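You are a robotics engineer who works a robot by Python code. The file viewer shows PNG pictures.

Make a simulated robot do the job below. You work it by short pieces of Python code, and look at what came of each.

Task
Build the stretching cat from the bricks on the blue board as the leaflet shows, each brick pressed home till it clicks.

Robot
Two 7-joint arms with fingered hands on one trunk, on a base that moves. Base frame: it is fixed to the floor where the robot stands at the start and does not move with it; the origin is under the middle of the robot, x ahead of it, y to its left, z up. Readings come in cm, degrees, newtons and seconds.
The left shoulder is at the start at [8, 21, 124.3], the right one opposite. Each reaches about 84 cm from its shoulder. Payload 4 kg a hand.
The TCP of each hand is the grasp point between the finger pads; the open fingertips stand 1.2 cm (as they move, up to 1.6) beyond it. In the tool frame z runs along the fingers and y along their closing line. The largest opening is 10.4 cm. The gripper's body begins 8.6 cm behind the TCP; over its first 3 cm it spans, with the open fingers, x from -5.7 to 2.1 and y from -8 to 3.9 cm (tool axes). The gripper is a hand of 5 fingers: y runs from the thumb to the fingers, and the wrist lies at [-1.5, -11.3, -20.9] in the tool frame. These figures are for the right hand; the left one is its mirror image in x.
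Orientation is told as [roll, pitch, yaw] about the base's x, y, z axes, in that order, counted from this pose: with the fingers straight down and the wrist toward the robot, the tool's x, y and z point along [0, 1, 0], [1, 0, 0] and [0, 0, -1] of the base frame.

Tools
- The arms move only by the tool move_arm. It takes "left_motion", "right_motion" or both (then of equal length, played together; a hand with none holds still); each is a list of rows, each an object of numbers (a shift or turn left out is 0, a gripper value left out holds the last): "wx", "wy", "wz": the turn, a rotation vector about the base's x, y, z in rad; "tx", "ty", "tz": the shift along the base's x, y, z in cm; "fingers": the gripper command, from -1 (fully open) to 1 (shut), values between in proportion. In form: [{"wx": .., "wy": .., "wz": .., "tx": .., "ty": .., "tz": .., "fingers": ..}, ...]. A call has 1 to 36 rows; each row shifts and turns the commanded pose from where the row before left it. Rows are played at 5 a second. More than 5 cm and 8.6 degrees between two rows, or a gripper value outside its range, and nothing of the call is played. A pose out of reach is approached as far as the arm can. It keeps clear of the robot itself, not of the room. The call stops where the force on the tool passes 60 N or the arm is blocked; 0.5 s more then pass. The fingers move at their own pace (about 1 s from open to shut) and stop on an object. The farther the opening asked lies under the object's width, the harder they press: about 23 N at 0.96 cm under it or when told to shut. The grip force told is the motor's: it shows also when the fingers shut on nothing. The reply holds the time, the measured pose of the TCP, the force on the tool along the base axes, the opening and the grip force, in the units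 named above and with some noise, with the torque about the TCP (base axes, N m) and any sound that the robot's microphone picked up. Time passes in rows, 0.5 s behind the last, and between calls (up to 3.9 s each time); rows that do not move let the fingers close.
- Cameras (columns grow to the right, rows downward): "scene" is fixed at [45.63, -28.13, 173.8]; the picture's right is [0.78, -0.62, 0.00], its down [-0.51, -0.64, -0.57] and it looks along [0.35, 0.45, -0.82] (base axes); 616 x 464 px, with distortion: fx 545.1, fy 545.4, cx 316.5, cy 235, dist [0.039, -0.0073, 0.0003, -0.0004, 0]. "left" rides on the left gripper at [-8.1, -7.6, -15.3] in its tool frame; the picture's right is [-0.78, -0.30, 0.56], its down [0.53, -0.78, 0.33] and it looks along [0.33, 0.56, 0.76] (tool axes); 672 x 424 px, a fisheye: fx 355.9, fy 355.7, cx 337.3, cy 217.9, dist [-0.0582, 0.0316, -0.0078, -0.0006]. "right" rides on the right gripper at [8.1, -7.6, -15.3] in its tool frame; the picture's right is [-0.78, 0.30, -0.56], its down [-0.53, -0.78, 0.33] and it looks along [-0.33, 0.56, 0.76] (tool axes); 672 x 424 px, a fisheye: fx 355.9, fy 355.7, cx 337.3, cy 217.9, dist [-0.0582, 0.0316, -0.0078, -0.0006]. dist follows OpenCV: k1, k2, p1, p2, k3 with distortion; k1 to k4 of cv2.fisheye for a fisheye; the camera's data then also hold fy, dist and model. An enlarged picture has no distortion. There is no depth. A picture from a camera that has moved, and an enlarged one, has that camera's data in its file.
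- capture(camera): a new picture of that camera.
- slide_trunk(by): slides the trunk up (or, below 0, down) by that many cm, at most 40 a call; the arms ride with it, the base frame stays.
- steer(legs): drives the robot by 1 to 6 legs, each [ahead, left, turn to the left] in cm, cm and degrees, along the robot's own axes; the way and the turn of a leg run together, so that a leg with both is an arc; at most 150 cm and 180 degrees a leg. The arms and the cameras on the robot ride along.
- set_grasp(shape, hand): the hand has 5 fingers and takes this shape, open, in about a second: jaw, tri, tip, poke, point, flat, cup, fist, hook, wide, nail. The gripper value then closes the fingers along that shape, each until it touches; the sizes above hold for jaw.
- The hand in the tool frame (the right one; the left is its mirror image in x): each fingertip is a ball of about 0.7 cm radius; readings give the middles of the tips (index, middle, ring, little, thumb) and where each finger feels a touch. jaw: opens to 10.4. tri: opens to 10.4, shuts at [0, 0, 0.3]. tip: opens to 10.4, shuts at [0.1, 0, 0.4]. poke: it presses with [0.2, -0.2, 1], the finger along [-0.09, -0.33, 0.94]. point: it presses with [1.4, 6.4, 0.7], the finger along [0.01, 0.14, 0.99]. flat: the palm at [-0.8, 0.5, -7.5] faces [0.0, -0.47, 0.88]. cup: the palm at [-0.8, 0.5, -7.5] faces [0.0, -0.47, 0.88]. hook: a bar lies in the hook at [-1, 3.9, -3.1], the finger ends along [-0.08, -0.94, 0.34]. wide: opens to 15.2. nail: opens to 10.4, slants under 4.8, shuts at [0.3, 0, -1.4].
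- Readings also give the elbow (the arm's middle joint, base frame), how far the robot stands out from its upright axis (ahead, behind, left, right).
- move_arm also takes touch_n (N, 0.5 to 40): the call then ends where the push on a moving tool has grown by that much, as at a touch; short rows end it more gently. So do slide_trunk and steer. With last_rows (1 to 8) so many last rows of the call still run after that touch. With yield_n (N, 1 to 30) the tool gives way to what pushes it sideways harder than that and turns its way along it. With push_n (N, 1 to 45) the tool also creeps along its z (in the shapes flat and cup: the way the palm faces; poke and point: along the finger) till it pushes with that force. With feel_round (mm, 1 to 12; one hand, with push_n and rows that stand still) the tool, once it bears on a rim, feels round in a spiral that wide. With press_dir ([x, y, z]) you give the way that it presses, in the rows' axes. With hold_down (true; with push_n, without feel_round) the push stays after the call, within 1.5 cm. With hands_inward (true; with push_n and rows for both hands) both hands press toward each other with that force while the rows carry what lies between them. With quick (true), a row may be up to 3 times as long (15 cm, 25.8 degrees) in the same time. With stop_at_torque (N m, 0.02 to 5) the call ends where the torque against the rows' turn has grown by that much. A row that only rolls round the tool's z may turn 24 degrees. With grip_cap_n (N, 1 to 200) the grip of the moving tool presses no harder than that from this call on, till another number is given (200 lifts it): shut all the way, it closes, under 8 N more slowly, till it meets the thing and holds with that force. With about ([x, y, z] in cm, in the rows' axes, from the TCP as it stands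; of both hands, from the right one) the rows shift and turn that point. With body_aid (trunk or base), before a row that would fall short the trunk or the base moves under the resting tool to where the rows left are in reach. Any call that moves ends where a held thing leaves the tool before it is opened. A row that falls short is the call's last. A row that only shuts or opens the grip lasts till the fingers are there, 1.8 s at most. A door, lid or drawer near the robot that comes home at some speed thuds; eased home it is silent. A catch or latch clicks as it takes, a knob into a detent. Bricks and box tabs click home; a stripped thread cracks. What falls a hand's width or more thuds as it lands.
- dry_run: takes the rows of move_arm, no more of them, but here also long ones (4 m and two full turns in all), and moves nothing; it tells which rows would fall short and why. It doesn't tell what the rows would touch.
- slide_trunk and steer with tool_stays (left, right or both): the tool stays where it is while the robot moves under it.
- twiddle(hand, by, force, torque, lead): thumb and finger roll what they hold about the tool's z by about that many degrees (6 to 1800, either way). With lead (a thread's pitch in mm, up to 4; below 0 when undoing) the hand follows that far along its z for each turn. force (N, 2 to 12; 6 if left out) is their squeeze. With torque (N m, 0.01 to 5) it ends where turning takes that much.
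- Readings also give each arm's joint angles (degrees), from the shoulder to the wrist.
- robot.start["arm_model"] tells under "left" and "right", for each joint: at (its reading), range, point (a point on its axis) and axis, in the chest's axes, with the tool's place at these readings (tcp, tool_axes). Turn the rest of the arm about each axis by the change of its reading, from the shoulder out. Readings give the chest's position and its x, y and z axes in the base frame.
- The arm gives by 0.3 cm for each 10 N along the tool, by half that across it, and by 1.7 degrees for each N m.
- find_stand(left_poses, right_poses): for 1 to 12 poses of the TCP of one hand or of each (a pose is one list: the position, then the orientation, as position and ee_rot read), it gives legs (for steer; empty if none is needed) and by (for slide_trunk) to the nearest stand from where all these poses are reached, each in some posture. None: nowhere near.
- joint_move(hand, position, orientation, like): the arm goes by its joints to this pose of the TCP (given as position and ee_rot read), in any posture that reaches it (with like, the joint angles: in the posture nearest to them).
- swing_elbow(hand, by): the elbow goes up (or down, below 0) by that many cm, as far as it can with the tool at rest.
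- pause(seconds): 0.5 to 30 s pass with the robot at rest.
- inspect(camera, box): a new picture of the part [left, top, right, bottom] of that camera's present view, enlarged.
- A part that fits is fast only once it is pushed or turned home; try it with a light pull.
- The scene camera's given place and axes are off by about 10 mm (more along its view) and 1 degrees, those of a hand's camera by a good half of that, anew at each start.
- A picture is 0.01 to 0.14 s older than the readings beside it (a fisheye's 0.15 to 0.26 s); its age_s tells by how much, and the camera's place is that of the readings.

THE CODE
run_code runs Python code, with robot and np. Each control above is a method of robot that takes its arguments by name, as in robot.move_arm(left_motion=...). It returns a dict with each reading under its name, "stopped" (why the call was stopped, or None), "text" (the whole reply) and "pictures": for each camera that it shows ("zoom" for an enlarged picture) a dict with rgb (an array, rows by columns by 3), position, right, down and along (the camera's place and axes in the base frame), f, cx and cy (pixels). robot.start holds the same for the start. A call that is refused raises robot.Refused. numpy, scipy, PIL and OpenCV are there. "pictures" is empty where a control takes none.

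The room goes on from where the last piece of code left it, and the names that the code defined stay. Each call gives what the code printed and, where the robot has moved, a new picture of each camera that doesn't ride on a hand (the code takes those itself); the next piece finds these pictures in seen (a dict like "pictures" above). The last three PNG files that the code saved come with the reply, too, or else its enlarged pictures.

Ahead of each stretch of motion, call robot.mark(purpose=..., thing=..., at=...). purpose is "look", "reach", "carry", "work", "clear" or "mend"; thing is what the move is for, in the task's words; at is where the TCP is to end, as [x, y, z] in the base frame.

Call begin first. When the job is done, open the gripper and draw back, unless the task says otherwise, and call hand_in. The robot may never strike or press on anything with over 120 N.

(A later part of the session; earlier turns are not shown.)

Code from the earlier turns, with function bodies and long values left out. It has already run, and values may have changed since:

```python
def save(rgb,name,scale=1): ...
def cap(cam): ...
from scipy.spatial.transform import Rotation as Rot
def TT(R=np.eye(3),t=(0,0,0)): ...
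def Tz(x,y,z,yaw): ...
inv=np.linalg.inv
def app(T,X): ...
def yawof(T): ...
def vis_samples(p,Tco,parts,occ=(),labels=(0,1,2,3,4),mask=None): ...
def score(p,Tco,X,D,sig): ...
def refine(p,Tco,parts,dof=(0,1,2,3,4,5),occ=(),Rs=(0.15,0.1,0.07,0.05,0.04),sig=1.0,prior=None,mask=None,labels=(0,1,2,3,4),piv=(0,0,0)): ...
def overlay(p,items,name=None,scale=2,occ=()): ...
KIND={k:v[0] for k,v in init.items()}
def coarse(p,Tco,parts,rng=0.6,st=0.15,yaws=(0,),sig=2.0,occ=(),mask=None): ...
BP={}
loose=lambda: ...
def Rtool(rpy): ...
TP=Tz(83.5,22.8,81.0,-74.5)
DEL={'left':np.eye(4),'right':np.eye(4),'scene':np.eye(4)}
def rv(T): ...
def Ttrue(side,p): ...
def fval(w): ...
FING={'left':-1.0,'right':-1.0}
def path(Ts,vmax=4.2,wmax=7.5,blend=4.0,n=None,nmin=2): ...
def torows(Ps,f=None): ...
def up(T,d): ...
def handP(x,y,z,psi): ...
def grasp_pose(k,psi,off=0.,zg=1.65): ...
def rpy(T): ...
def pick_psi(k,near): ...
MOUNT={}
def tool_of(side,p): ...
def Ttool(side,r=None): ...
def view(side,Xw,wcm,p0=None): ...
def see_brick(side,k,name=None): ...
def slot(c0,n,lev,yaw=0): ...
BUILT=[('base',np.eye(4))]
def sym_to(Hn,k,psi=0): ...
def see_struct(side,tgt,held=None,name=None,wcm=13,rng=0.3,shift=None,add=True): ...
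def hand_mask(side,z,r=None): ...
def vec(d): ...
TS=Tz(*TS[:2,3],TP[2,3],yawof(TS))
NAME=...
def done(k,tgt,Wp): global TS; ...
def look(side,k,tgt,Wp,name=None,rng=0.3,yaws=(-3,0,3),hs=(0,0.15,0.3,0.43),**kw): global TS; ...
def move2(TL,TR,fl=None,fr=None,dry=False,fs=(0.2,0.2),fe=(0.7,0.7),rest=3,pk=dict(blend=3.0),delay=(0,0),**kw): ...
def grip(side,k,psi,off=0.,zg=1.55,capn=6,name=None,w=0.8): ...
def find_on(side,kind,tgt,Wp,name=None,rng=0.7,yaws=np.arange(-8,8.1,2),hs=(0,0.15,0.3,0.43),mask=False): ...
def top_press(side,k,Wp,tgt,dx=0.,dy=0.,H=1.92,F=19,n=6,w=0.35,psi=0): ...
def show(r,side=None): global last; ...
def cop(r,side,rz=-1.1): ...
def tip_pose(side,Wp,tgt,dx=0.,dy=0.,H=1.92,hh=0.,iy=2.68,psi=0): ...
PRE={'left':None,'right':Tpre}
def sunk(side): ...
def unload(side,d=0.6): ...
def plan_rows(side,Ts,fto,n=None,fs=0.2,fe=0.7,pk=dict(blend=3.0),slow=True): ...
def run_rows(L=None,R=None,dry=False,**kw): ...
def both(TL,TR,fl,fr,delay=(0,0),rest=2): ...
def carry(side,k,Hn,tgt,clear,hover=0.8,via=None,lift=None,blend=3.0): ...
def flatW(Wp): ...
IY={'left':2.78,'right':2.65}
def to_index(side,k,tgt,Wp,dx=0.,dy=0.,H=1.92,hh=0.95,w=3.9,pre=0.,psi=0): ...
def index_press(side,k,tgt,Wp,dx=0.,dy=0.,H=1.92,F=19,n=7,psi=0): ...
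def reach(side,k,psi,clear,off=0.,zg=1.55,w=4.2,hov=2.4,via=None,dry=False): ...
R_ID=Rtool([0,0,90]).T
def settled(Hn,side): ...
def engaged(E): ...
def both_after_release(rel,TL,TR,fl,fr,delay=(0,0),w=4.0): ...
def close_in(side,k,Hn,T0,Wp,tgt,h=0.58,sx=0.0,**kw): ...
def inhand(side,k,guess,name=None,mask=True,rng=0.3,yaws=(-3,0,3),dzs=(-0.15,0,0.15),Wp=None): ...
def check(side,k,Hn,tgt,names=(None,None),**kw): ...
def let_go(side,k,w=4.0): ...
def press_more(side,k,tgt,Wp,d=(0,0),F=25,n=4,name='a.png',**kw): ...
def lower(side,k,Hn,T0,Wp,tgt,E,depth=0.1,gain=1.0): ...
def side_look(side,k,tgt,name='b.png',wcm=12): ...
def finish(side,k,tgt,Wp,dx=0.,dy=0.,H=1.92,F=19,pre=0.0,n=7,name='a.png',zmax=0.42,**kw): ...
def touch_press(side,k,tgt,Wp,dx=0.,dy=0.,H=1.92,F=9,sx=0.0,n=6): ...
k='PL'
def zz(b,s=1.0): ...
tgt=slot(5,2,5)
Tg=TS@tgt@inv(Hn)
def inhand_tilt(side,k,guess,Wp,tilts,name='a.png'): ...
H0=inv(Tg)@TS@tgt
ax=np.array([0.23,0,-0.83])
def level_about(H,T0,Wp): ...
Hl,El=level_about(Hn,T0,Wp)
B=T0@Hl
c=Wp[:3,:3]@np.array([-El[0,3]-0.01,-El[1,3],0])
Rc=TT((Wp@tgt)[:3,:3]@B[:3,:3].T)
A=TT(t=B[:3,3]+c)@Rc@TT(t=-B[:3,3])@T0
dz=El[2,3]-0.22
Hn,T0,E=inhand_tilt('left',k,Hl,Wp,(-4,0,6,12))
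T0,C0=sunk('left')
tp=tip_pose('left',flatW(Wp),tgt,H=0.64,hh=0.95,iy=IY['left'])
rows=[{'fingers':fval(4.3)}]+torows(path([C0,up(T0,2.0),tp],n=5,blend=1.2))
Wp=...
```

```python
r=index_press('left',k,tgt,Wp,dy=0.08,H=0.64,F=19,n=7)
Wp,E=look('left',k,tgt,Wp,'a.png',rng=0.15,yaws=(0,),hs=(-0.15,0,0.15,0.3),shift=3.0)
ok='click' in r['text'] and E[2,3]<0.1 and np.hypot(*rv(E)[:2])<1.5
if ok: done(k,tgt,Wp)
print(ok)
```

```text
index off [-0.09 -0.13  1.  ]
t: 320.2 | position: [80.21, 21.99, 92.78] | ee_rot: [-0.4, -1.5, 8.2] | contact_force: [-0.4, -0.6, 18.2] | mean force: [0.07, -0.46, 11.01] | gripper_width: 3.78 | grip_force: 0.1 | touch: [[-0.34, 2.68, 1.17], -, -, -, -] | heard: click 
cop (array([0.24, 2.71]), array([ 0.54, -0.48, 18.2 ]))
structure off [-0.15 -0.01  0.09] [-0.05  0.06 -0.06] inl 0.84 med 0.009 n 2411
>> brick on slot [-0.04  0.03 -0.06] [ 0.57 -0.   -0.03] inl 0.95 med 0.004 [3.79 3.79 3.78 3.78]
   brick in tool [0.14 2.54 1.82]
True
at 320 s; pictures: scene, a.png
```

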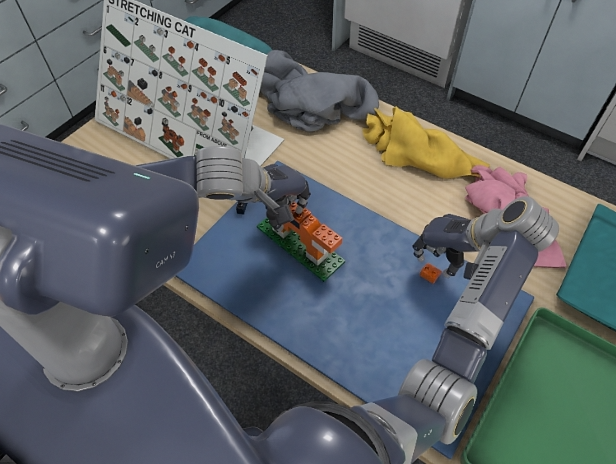

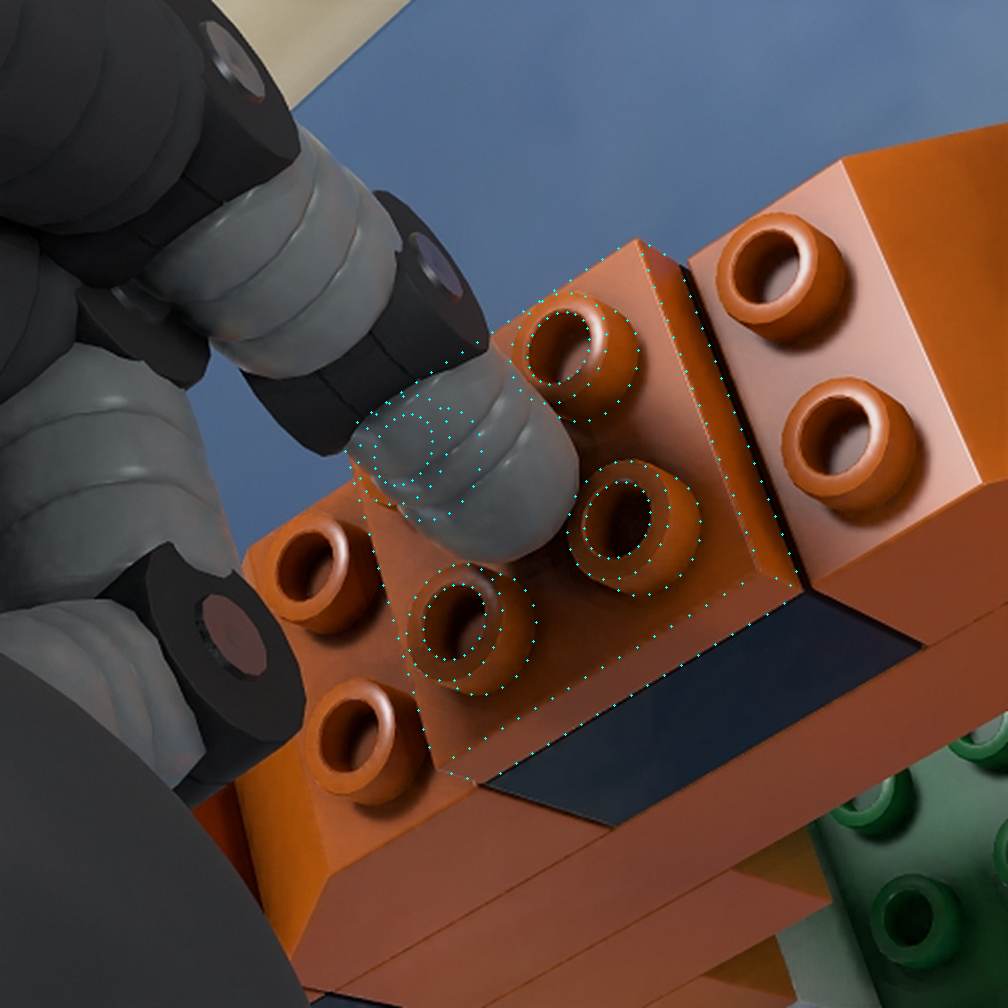

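```python
k='K12'
print(pick_psi(k,26.4),yawof(BP[k]))
g=grasp_pose(k,pick_psi(k,26.4),0,1.6);pre,C=unload('left')
rows=plan_rows('left',[up(C,TP[2,3]+14.6-C[2,3]),handP(-9,-6.5,14.8,8),up(g,11),up(g,2.5)],fval(4.2))+[{}]*2
if run_rows(L=rows,dry=True):
    robot.mark(purpose='reach',thing=NAME[k],at=list(g[:3,3]))
    run_rows(L=rows);PRE['left']=None
    W,T0=see_brick('left',k,'a.png')
    print(app(inv(TP),np.array(last['left_elbow'])),(inv(T0)@W)[:3,3])
    z=view('scene',app(TP,[-10,-2,10]),34);save(z['rgb'],'b.png',1.6)
```

```text
26.374928998001554 26.374928998001554
every row is in reach
t: 322.9 | position: [78.94, 37.43, 85.01] | ee_rot: [0.3, 0.1, 41.5] | contact_force: [0.5, 0.0, 0.2] | mean force: [-0.37, -0.4, -0.4] | gripper_width: 4.19 | grip_force: 0.0 
K12 off [-0.14 -0.08 -0.1 ] yaw -0.1 inl 0.94 med 0.005
[-31.07 -33.29  15.68] [0.03 0.08 4.16]
at 323 s; pictures: scene, a.png, b.png
```

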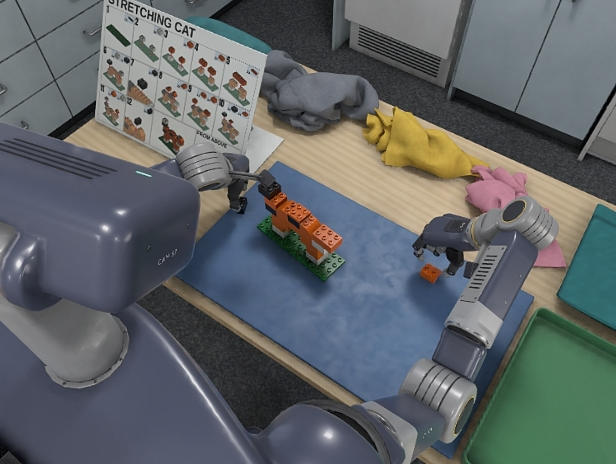

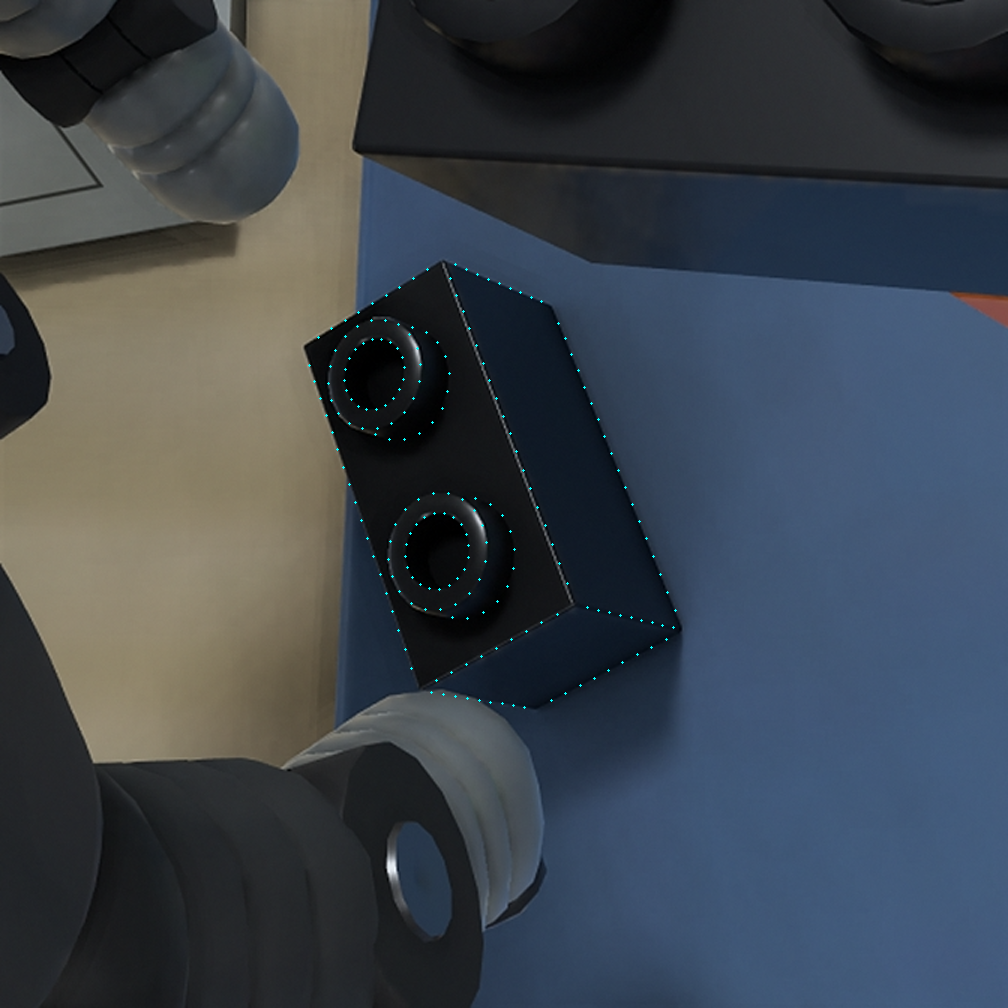

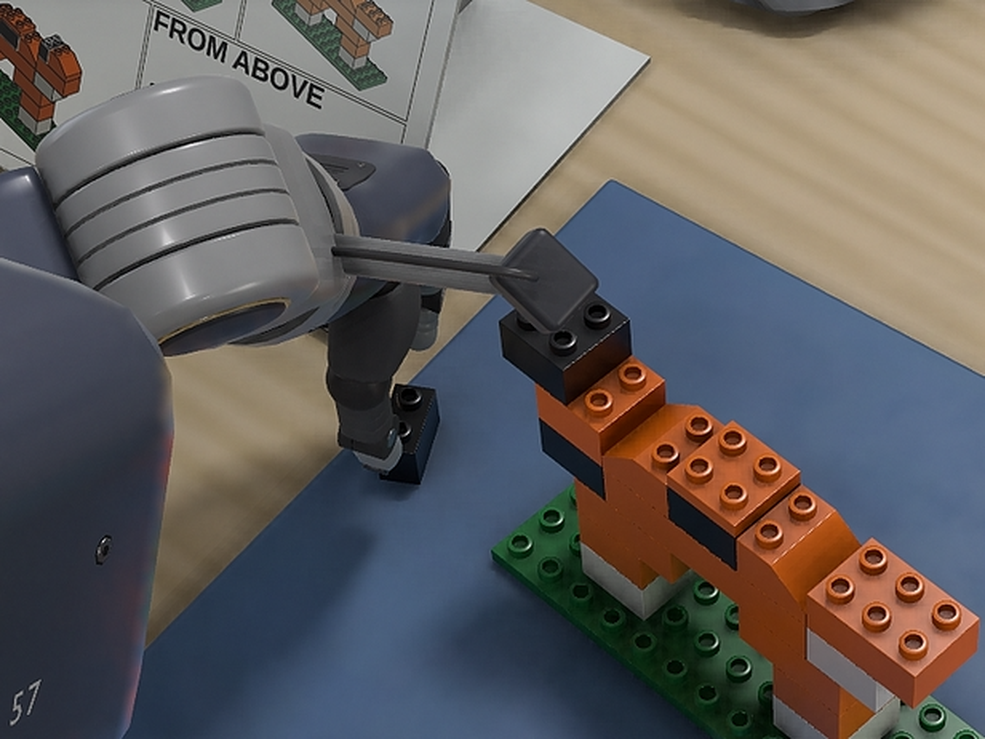

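```python
def gpose(side,k,psi,off,zg):
    W,T0=see_brick(side,k);W=Tz(*W[:3,3],yawof(W));rel=pick_psi(k,psi)-yawof(BP[k])
    return W,T0,W@Tz(0,0,0,rel)@TT(Rtool([0,0,90]),[off,0.08 if side=='left' else -0.03,zg-0.05])
WL,TL0,gL=gpose('left','K12',26.4,0.0,1.68);WR,TR0,gR=gpose('right','S3',88.4,-0.2,1.62)
L=torows(path([TL0,gL],n=4))+[{},{'fingers':fval(0.8)}];R=torows(path([TR0,gR],n=4))+[{},{'fingers':fval(0.8)}]
robot.mark(purpose='reach',thing=NAME['S3']+' and '+NAME['K12'],at=list(gR[:3,3]))
run_rows(L,R,grip_cap_n=6)
HL,_,_=inhand('left','K12',inv(Ttool('left'))@WL,'a.png',rng=0.35);HL=sym_to(HL,'K12')
HR,_,_=inhand('right','S3',inv(Ttool('right'))@WR,'b.png',rng=0.35)
```

```text
K12 off [-0.14 -0.09 -0.1 ] yaw -0.1 inl 0.94 med 0.005
S3 off [-0.19  0.27 -0.06] yaw 0.2 inl 0.86 med 0.006
t: 325.2 | left_position: [78.91, 37.64, 82.51] | left_ee_rot: [0.3, 0.1, 41.5] | left_contact_force: [0.4, -0.8, 0.7] | left_mean force: [-0.05, -0.07, 0.58] | left_gripper_width: 2.37 | left_grip_force: 6.1 | left_touch: [[-0.02, 1.56, 0.38], -, -, -, [0.0, -1.61, 0.28]] | right_position: [98.67, 0.76, 82.61] | right_ee_rot: [0.0, 0.2, 104.0] | right_contact_force: [-1.0, -0.4, 0.2] | right_mean force: [-0.1, -0.17, 0.23] | right_gripper_width: 2.51 | right_grip_force: 5.4 | right_touch: [[-0.04, 1.57, 0.42], -, -, -, [0.03, -1.47, 0.33]] 
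K12 in hand [ 0.01 -0.06  1.62] rot [ 0.25 -0.55 -0.38] change [ 0.02  0.02 -0.03] [ 0.11 -0.39 -0.46] inl 0.97 med 0.004
S3 in hand [-0.06  0.05  1.51] rot [-0.55  0.24  0.46] change [-0.03 -0.36  0.16] [-0.54  0.02  0.52] inl 0.92 med 0.005
at 325 s; pictures: scene, a.png, b.png
```

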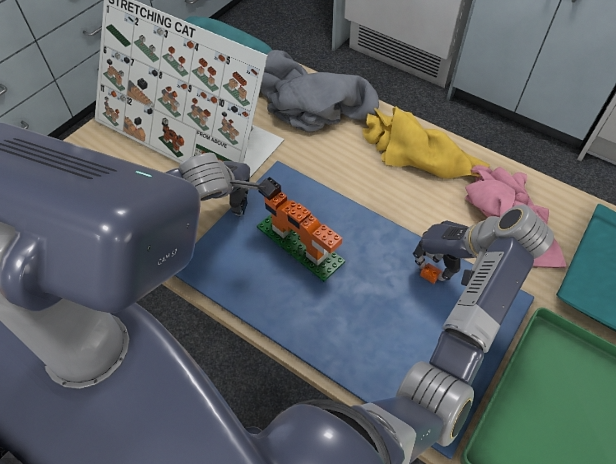

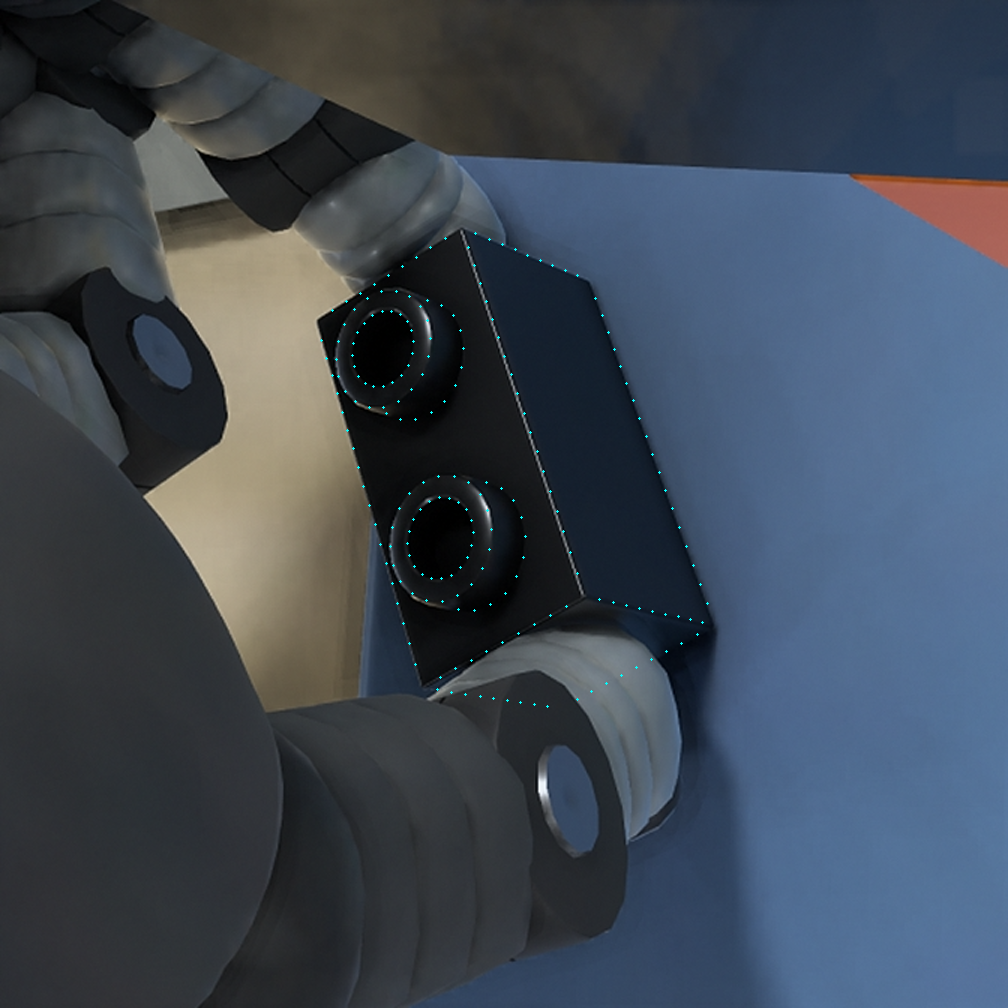

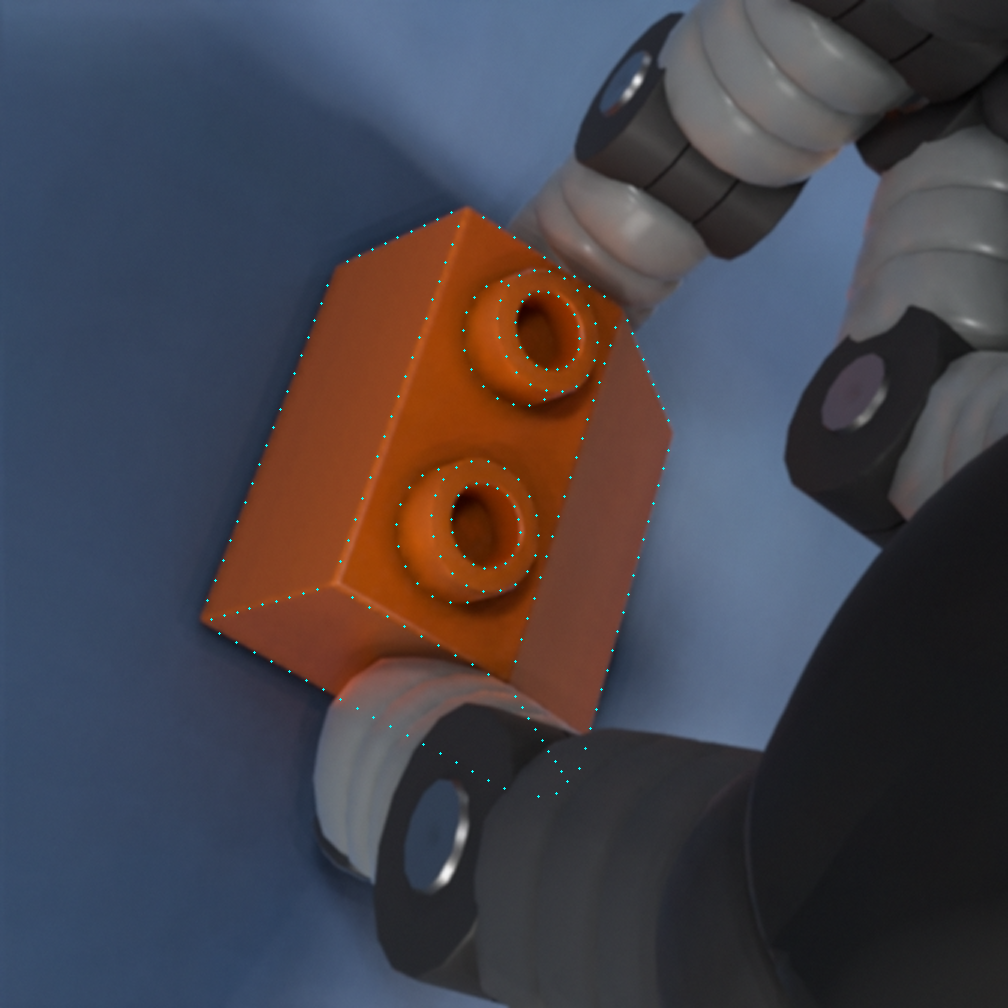

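```python
k='S3';tgt=slot(10,2,5,0)
Hs=HR.copy()
TR0=Ttool('right');TL0=Ttool('left');Tg=TS@tgt@inv(Hs)
PR=path([TR0,up(TR0,4),handP(14.5,1,14.2,25),up(Tg,2.5),up(Tg,1.45)],blend=3.0)+[up(Tg,1.05),up(Tg,0.85)]
n=len(PR)-1
PLf=path([TL0,up(TL0,5),handP(-20,-9,11,5),handP(-27,-12,15,-30)],blend=3.5,n=n)
L=torows(PLf)+[{}]*2;R=torows(PR)+[{}]*2
if run_rows(L,R,dry=True):
    robot.mark(purpose='carry',thing=NAME[k],at=list(Tg[:3,3]))
    run_rows(L,R)
    Hn,T0,Wp,ob,E=check('right',k,Hs,tgt,('a.png','b.png'),rng=0.6,shift=-3)
    HL,_,_=inhand('left','K12',HL,None,rng=0.2)
```

```text
every row is in reach
t: 330.2 | left_position: [65.41, 45.45, 95.8] | left_ee_rot: [-0.2, -0.6, -14.3] | left_contact_force: [0.3, 0.2, -0.4] | left_mean force: [-0.17, -0.06, -0.16] | left_gripper_width: 2.35 | left_grip_force: 5.7 | left_touch: [[-0.04, 1.56, 0.4], -, -, -, [-0.03, -1.61, 0.32]] | right_position: [83.88, 14.81, 93.48] | right_ee_rot: [-0.2, -0.3, 7.7] | right_contact_force: [-0.3, -0.4, -1.0] | right_mean force: [-0.2, 0.22, -0.22] | right_gripper_width: 2.37 | right_grip_force: 6.2 | right_touch: [[-0.05, 1.58, 0.42], -, -, -, [-0.1, -1.55, 0.36]] 
structure off [0.14 0.11 0.01] [-0.07 -0.12 -0.01] inl 0.67 med 0.015 n 2030
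S3 in hand [-0.15  0.07  1.57] rot [ 0.59 -0.37 -0.05] change [ 0.08  0.02 -0.05] [ 1.14 -0.61 -0.5 ] inl 0.96 med 0.004
>> brick vs slot [-0.22 -0.13  0.7 ] [ 1.09 -0.58 -0.47]
K12 in hand [ 0.04 -0.05  1.61] rot [-0.26  0.3  -0.43] change [-0.03  0.01  0.  ] [-0.51  0.85 -0.05] inl 0.95 med 0.003
at 330 s; pictures: scene, b.png, a.png
```

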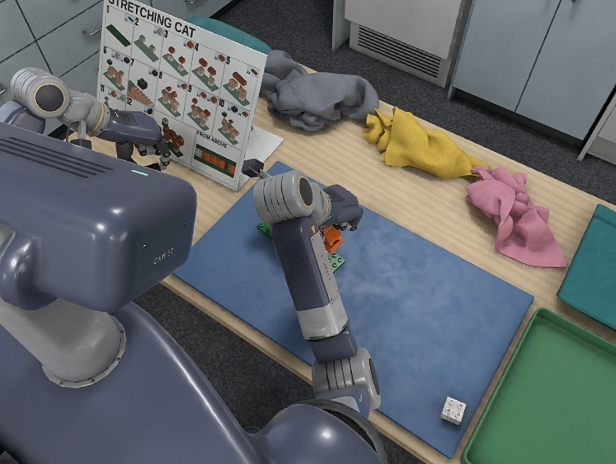

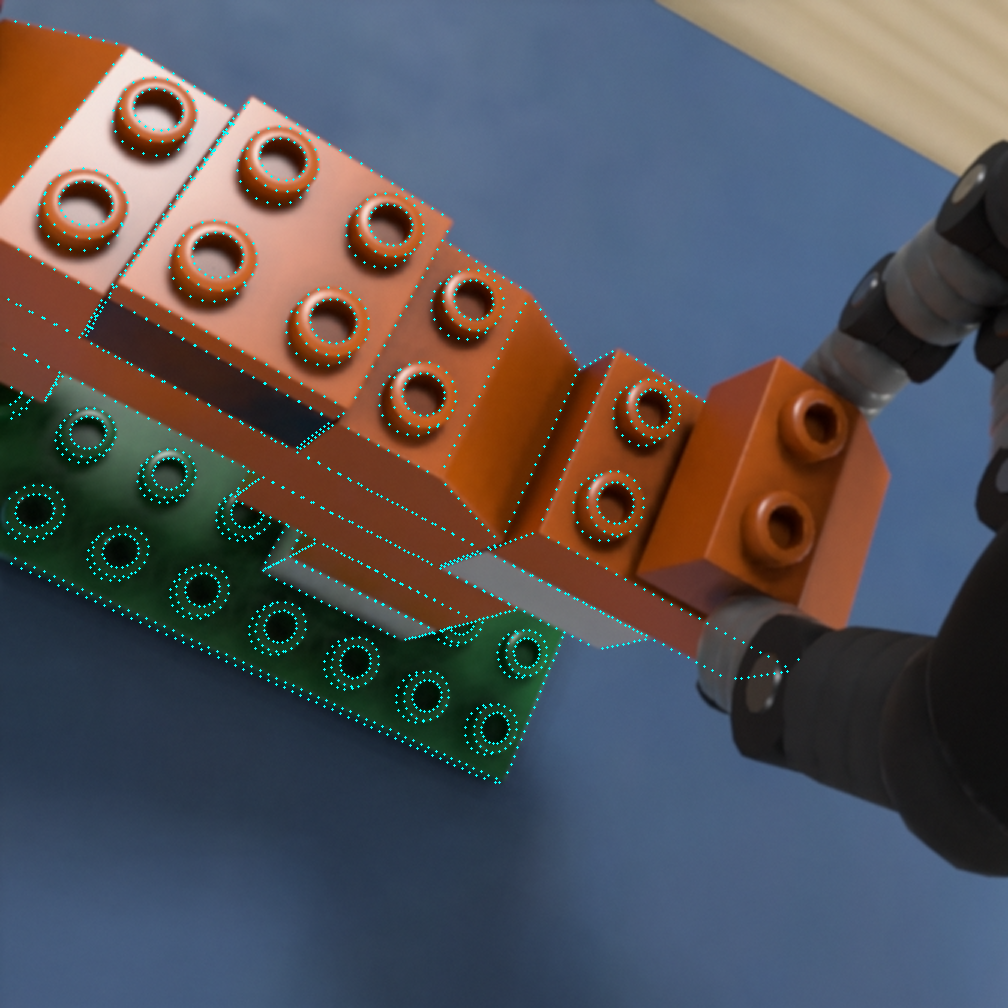

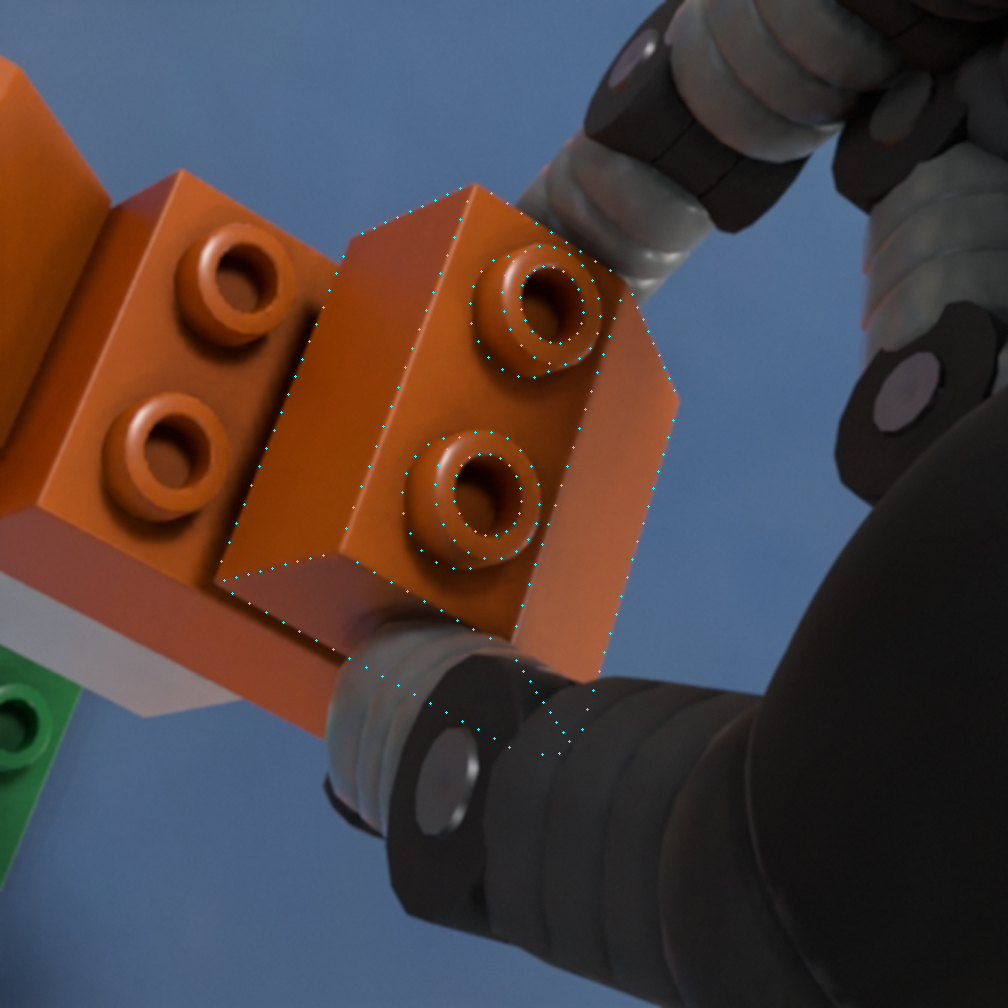

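```python
E[0,3]-=0.02;E[1,3]-=0.02
lower('right',k,Hn,T0,Wp,tgt,E,depth=0.17)
Wp,E=look('right',k,tgt,Wp,'a.png',shift=-3);print(engaged(E),TS[:3,:3].T@np.array(last['right_contact_force']))
```

```text
t: 331.4 | position: [84.09, 14.69, 93.09] | ee_rot: [-0.1, -0.5, 8.1] | contact_force: [0.4, -1.5, 3.7] | gripper_width: 2.35 | grip_force: 5.8 | touch: [[-0.02, 1.68, 0.42], -, -, -, [-0.07, -1.64, 0.42]] 
structure off [0.23 0.11 0.06] [-0.12 -0.11  0.03] inl 0.66 med 0.014 n 2035
>> brick on slot [0.04 0.08 0.45] [ 0.45 -0.22  0.53] inl 0.93 med 0.004 [3.79 3.79 3.79 3.79]
   brick in tool [-0.16  0.05  1.52]
False [1.54 0.18 3.7 ]
at 331 s; pictures: scene, a.png
```

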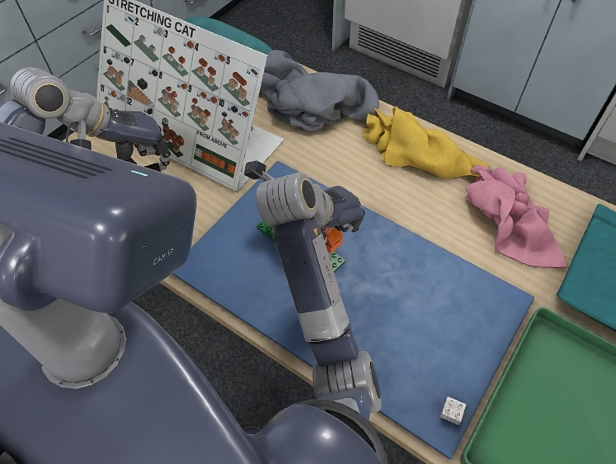

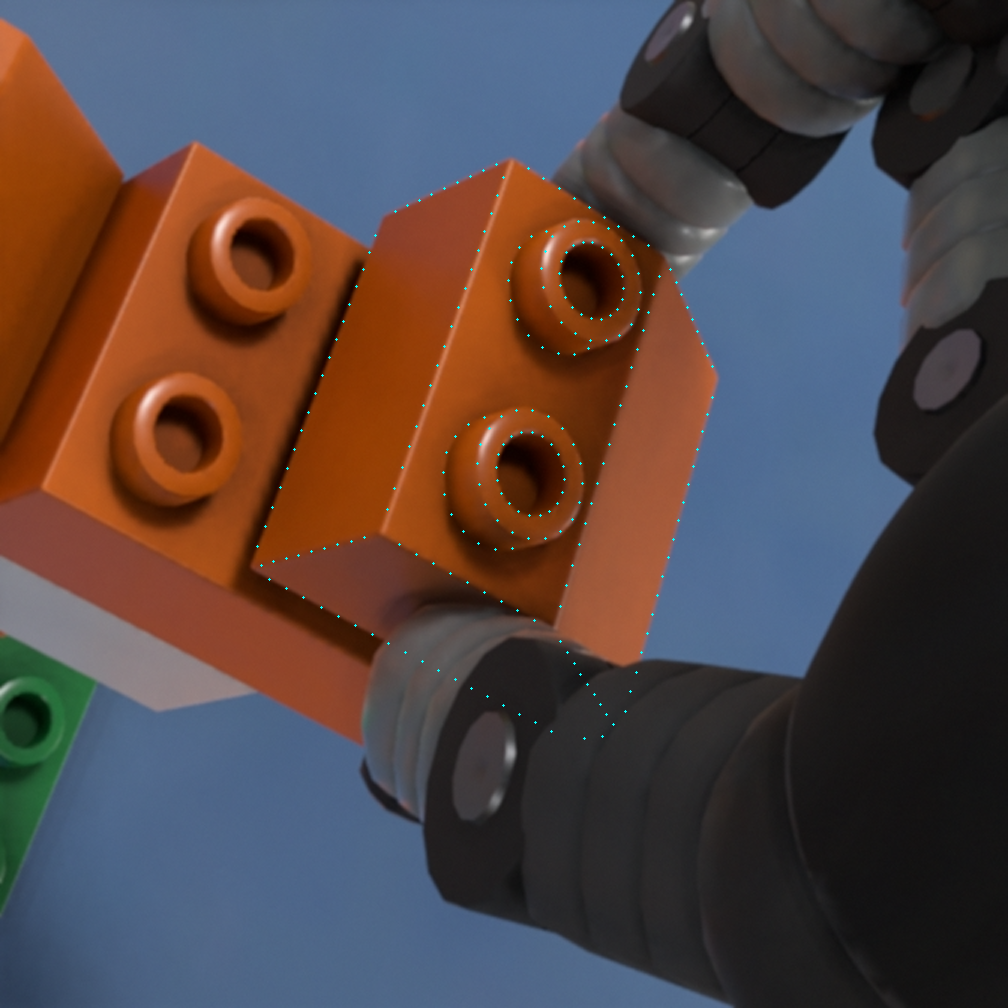

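```python
c=Wp[:3,:3]@np.array([-(E[0,3]-0.025),-(E[1,3]-0.015),0]);c[2]=0.0
row=vec(c);row['tz']=0.08;row['wz']=-np.radians(0.4)
r=show(robot.move_arm(right_motion=[{'tz':0.22},row,{},{'tz':-0.15},{'tz':-0.15},{}]),'right')
Wp,E=look('right',k,tgt,Wp,'a.png',shift=-3);print(engaged(E),TS[:3,:3].T@np.array(last['right_contact_force']))
```

```text
t: 332.6 | position: [84.07, 14.74, 93.1] | ee_rot: [-0.1, -0.5, 7.6] | contact_force: [0.5, 0.6, 1.6] | gripper_width: 2.35 | grip_force: 5.7 | touch: [[0.02, 1.59, 0.35], -, -, -, [-0.14, -1.47, 0.4]] 
structure off [0.14 0.17 0.07] [-0.06 -0.05  0.06] inl 0.66 med 0.015 n 2037
>> brick on slot [-0.05  0.14  0.45] [ 0.65 -0.23  0.18] inl 0.94 med 0.004 [3.8 3.8 3.8 3.8]
   brick in tool [-0.17  0.08  1.55]
False [-0.52  0.58  1.6 ]
at 333 s; pictures: scene, a.png
```

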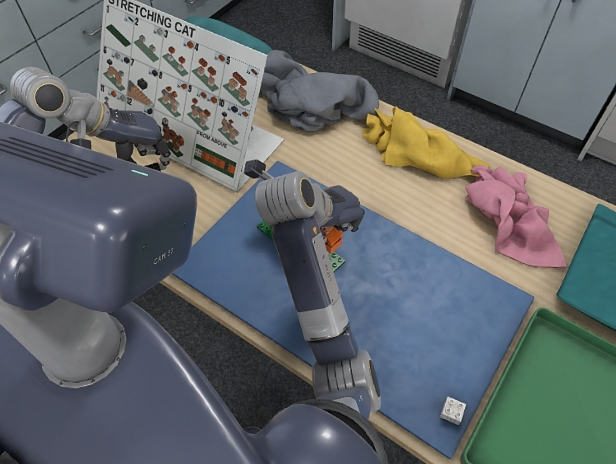

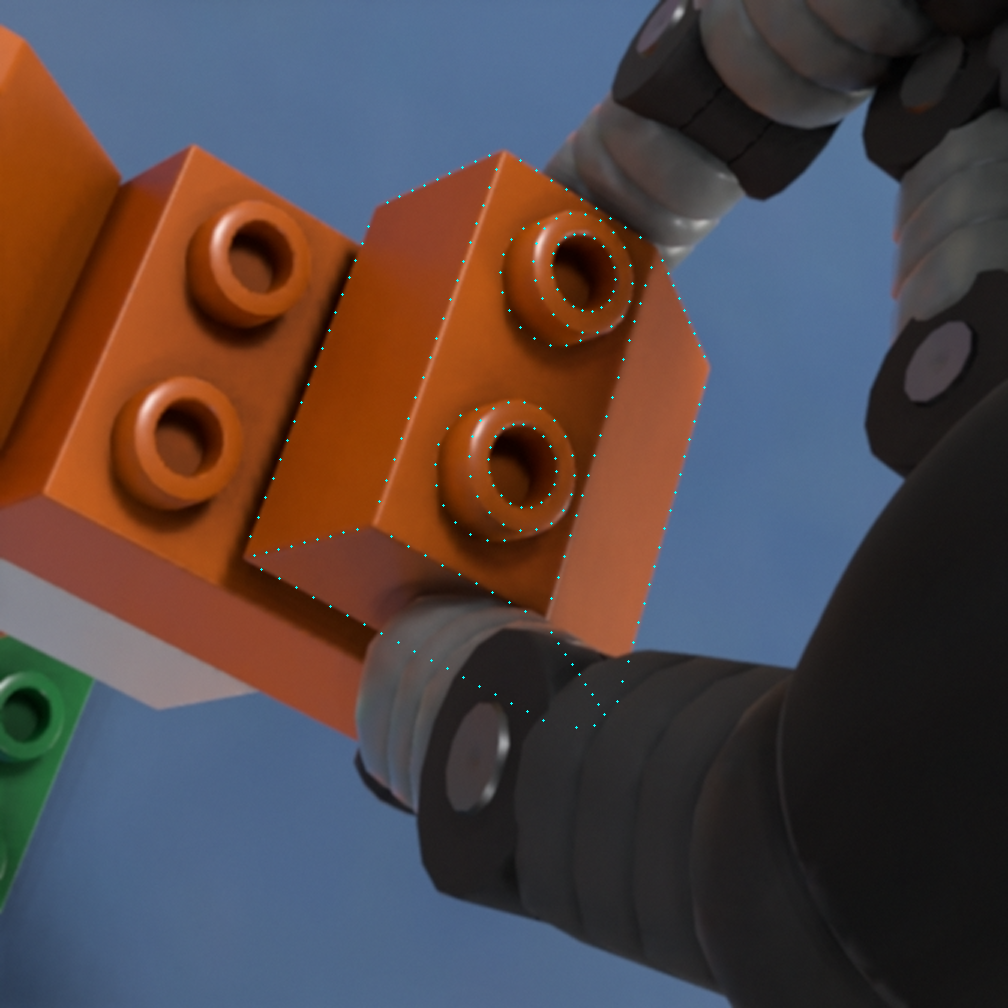

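```python
c=Wp[:3,:3]@np.array([-(E[0,3]-0.025),-(E[1,3]-0.015),0]);c[2]=0.12
r=show(robot.move_arm(right_motion=[vec(c),{}]),'right')
Wp,E=look('right',k,tgt,Wp,'a.png',shift=-3);print(engaged(E),TS[:3,:3].T@np.array(last['right_contact_force']))
```

```text
t: 333.1 | position: [84.05, 14.64, 93.16] | ee_rot: [-0.3, -0.2, 7.6] | contact_force: [0.5, 1.0, 0.3] | gripper_width: 2.35 | grip_force: 6.5 | touch: [[-0.02, 1.57, 0.39], -, -, -, [-0.1, -1.53, 0.36]] 
structure off [0.18 0.02 0.02] [-0.17 -0.05  0.14] inl 0.66 med 0.015 n 2025
>> brick on slot [0.   0.06 0.42] [ 0.62  0.1  -0.01] inl 0.93 med 0.004 [3.6 3.6 3.6 3.6]
   brick in tool [-0.15  0.09  1.55]
False [-0.92  0.64  0.3 ]
at 333 s; pictures: scene, a.png
```

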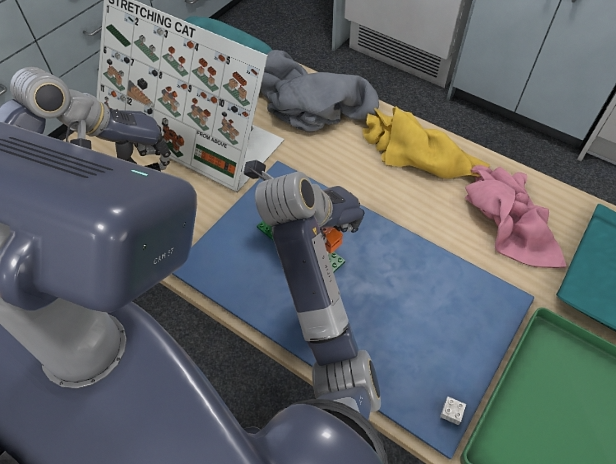

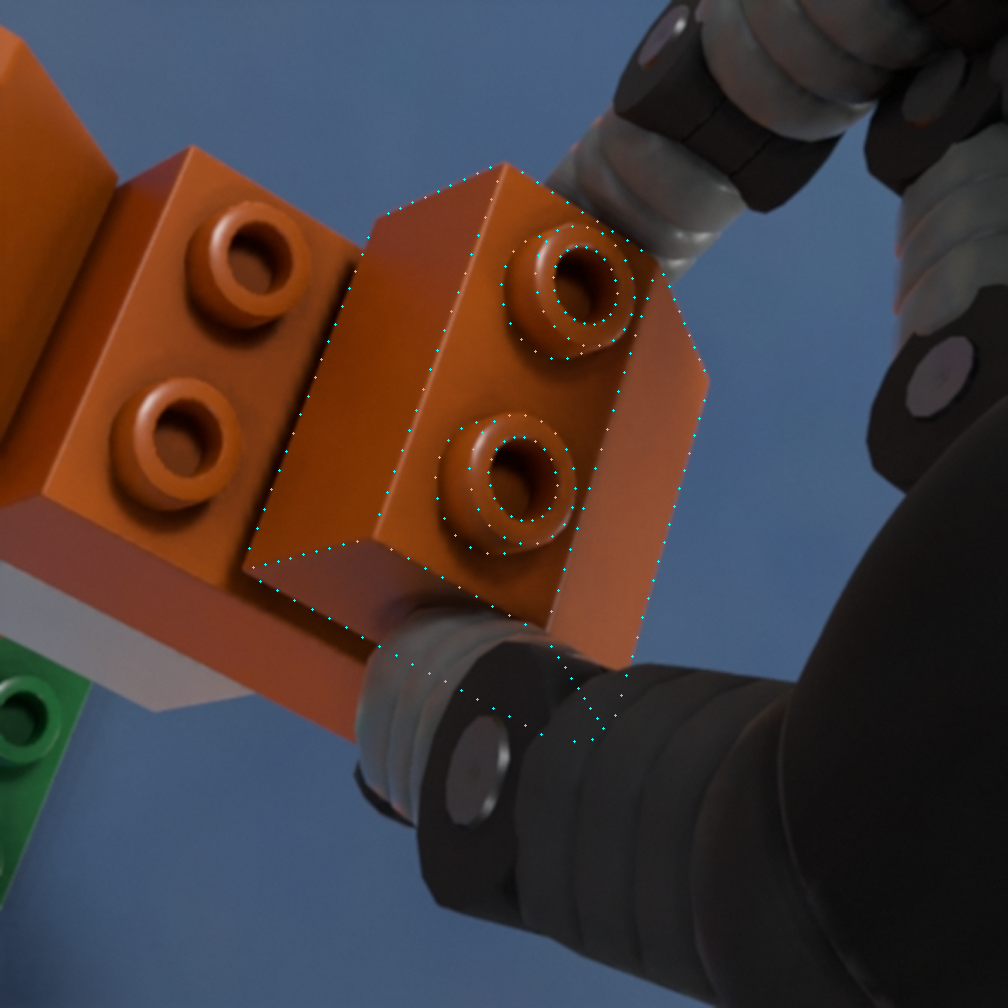

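```python
c=Wp[:3,:3]@np.array([0.015,-0.055,0]);c[2]=0.0
r=show(robot.move_arm(right_motion=[vec(c),{'tz':-0.12},{'tz':-0.13},{}]),'right')
Wp,E=look('right',k,tgt,Wp,'a.png',shift=-3);print(engaged(E),TS[:3,:3].T@np.array(last['right_contact_force']))
```

```text
t: 334.0 | position: [83.74, 14.47, 93.0] | ee_rot: [-0.2, -0.5, 7.6] | contact_force: [1.4, -0.2, 2.5] | gripper_width: 2.35 | grip_force: 6.0 | touch: [[0.09, 1.57, 0.42], -, -, -, [-0.15, -1.48, 0.39]] 
structure off [0.19 0.07 0.03] [-0.09 -0.08  0.06] inl 0.62 med 0.015 n 2033
>> brick on slot [ 0.16 -0.01  0.3 ] [ 1.12  1.16 -0.05] inl 0.95 med 0.003 [3.74 3.74 3.74 3.74]
   brick in tool [-0.13  0.11  1.55]
False [0.4  1.36 2.5 ]
at 334 s; pictures: scene, a.png
```

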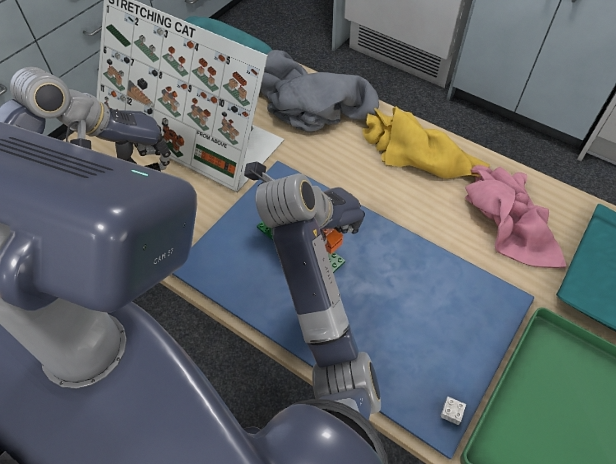

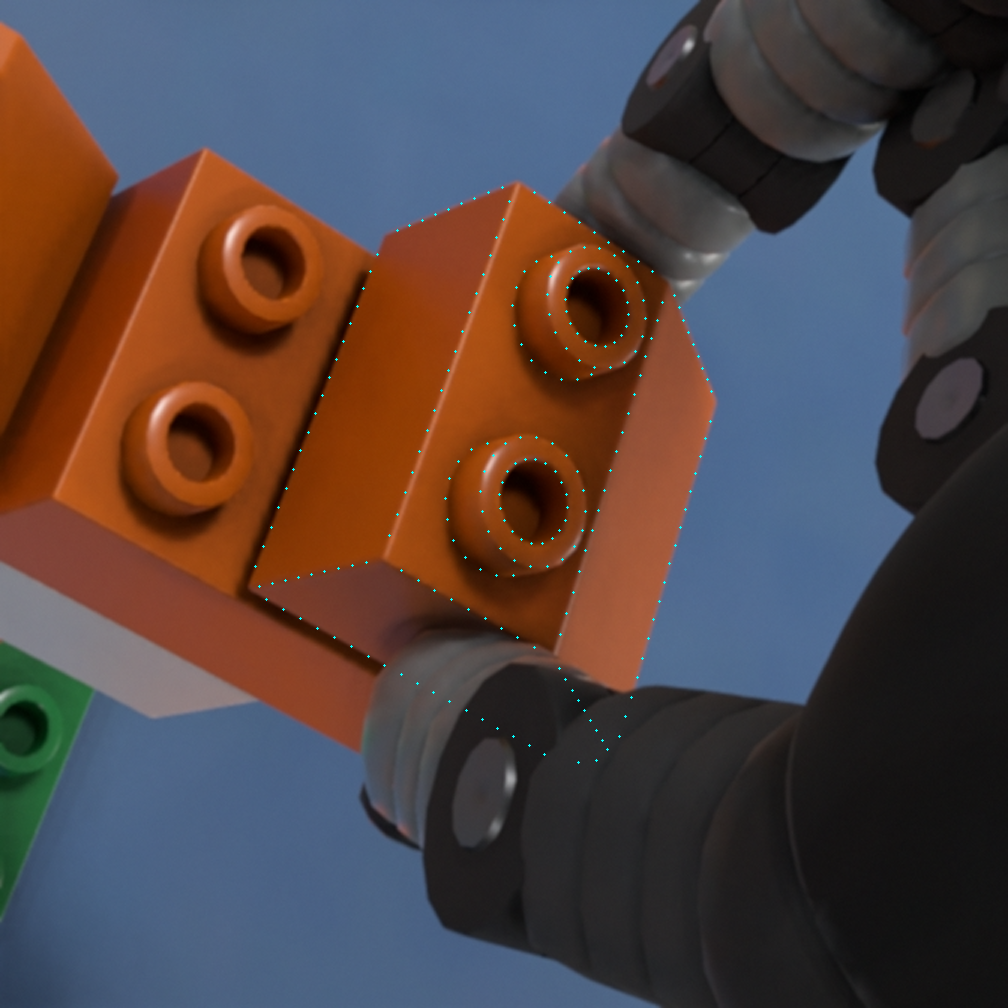

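```python
def fit_parts(side,idx,Wp,name='a.png',wcm=11,ctr=None,extra=(),prior=[.3,.3,.3,3,3,3],piv=None):
    """pose error of the built bricks idx (as one rigid group) against the rest"""
    grp=[BUILT[i] for i in idx];rest=[b for i,b in enumerate(BUILT) if i not in idx]
    ctr=grp[0][1][:3,3] if ctr is None else np.array(ctr)
    z=view(side,app(Wp,ctr),wcm);m=hand_mask(side,z) if side!='scene' else None
    T=inv(Ttrue(side,z))@Wp
    T=coarse(z,T,rest,rng=0.4,st=0.05,sig=2.0,mask=m,occ=grp+list(extra))[0]
    T,i1=refine(z,T,rest,Rs=(0.15,0.1,0.07,0.05,0.04),prior=[.3,.3,.2,.5,.5,1],mask=m,occ=grp+list(extra),piv=ctr)
    T2,i2=refine(z,T,grp,Rs=(0.2,0.15,0.1,0.07,0.05,0.04),prior=prior,mask=m,occ=rest+list(extra),piv=ctr if piv is None else piv)
    D=inv(T)@T2;p=grp[0][1][:3,3]
    print('group',idx,'shift at its base',app(D,p)-p,'rot',rv(D),'inl %.2f %.2f'%(i1['inl'],i2['inl']))
    if name: overlay(z,[(T,BUILT)],name,1.5,occ=list(extra))
    return D
for i,(kk,T_) in enumerate(BUILT): print(i,kk,T_[:3,3])
iW3=[i for i,(kk,T_) in enumerate(BUILT) if np.allclose(T_[:3,3],slot(9,2,3)[:3,3])][0]
iT3=[i for i,(kk,T_) in enumerate(BUILT) if np.allclose(T_[:3,3],slot(9,3,4)[:3,3])][0]
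D=fit_parts('right',[iW3,iT3],Wp,ctr=(4.5,0,8),extra=[('sl',tgt@E)])
z=view('scene',app(TS,[6,0,8]),16);save(z['rgb'],'b.png',1.6)
z=view('left',app(TS,[5,0,8]),12);save(z['rgb'],'c.png',1.4)
```

```text
0 base [0. 0. 0.]
1 22 [-4.8   0.    0.64]
2 22 [4.8  0.   0.64]
3 22 [-4.8   0.    2.55]
4 22 [4.8  0.   2.55]
5 23 [-4.    0.    4.47]
6 23 [4.   0.   4.47]
7 26 [0.   0.   6.39]
8 22 [-6.4   0.    6.39]
9 22 [6.4  0.   6.39]
10 22 [0.   0.   8.31]
11 sl [3.2  0.   8.31]
12 sl [-3.2   0.    8.31]
13 22 [-6.4   0.    8.31]
14 23 [7.2  0.   8.31]
15 22 [-8.    0.   10.23]
16 pl [ 0.    0.   10.23]
group [9, 14] shift at its base [ 0.05  0.03 -0.07] rot [-0.05  1.47  0.09] inl 0.71 0.94
at 334 s; pictures: a.png, b.png, c.png
```

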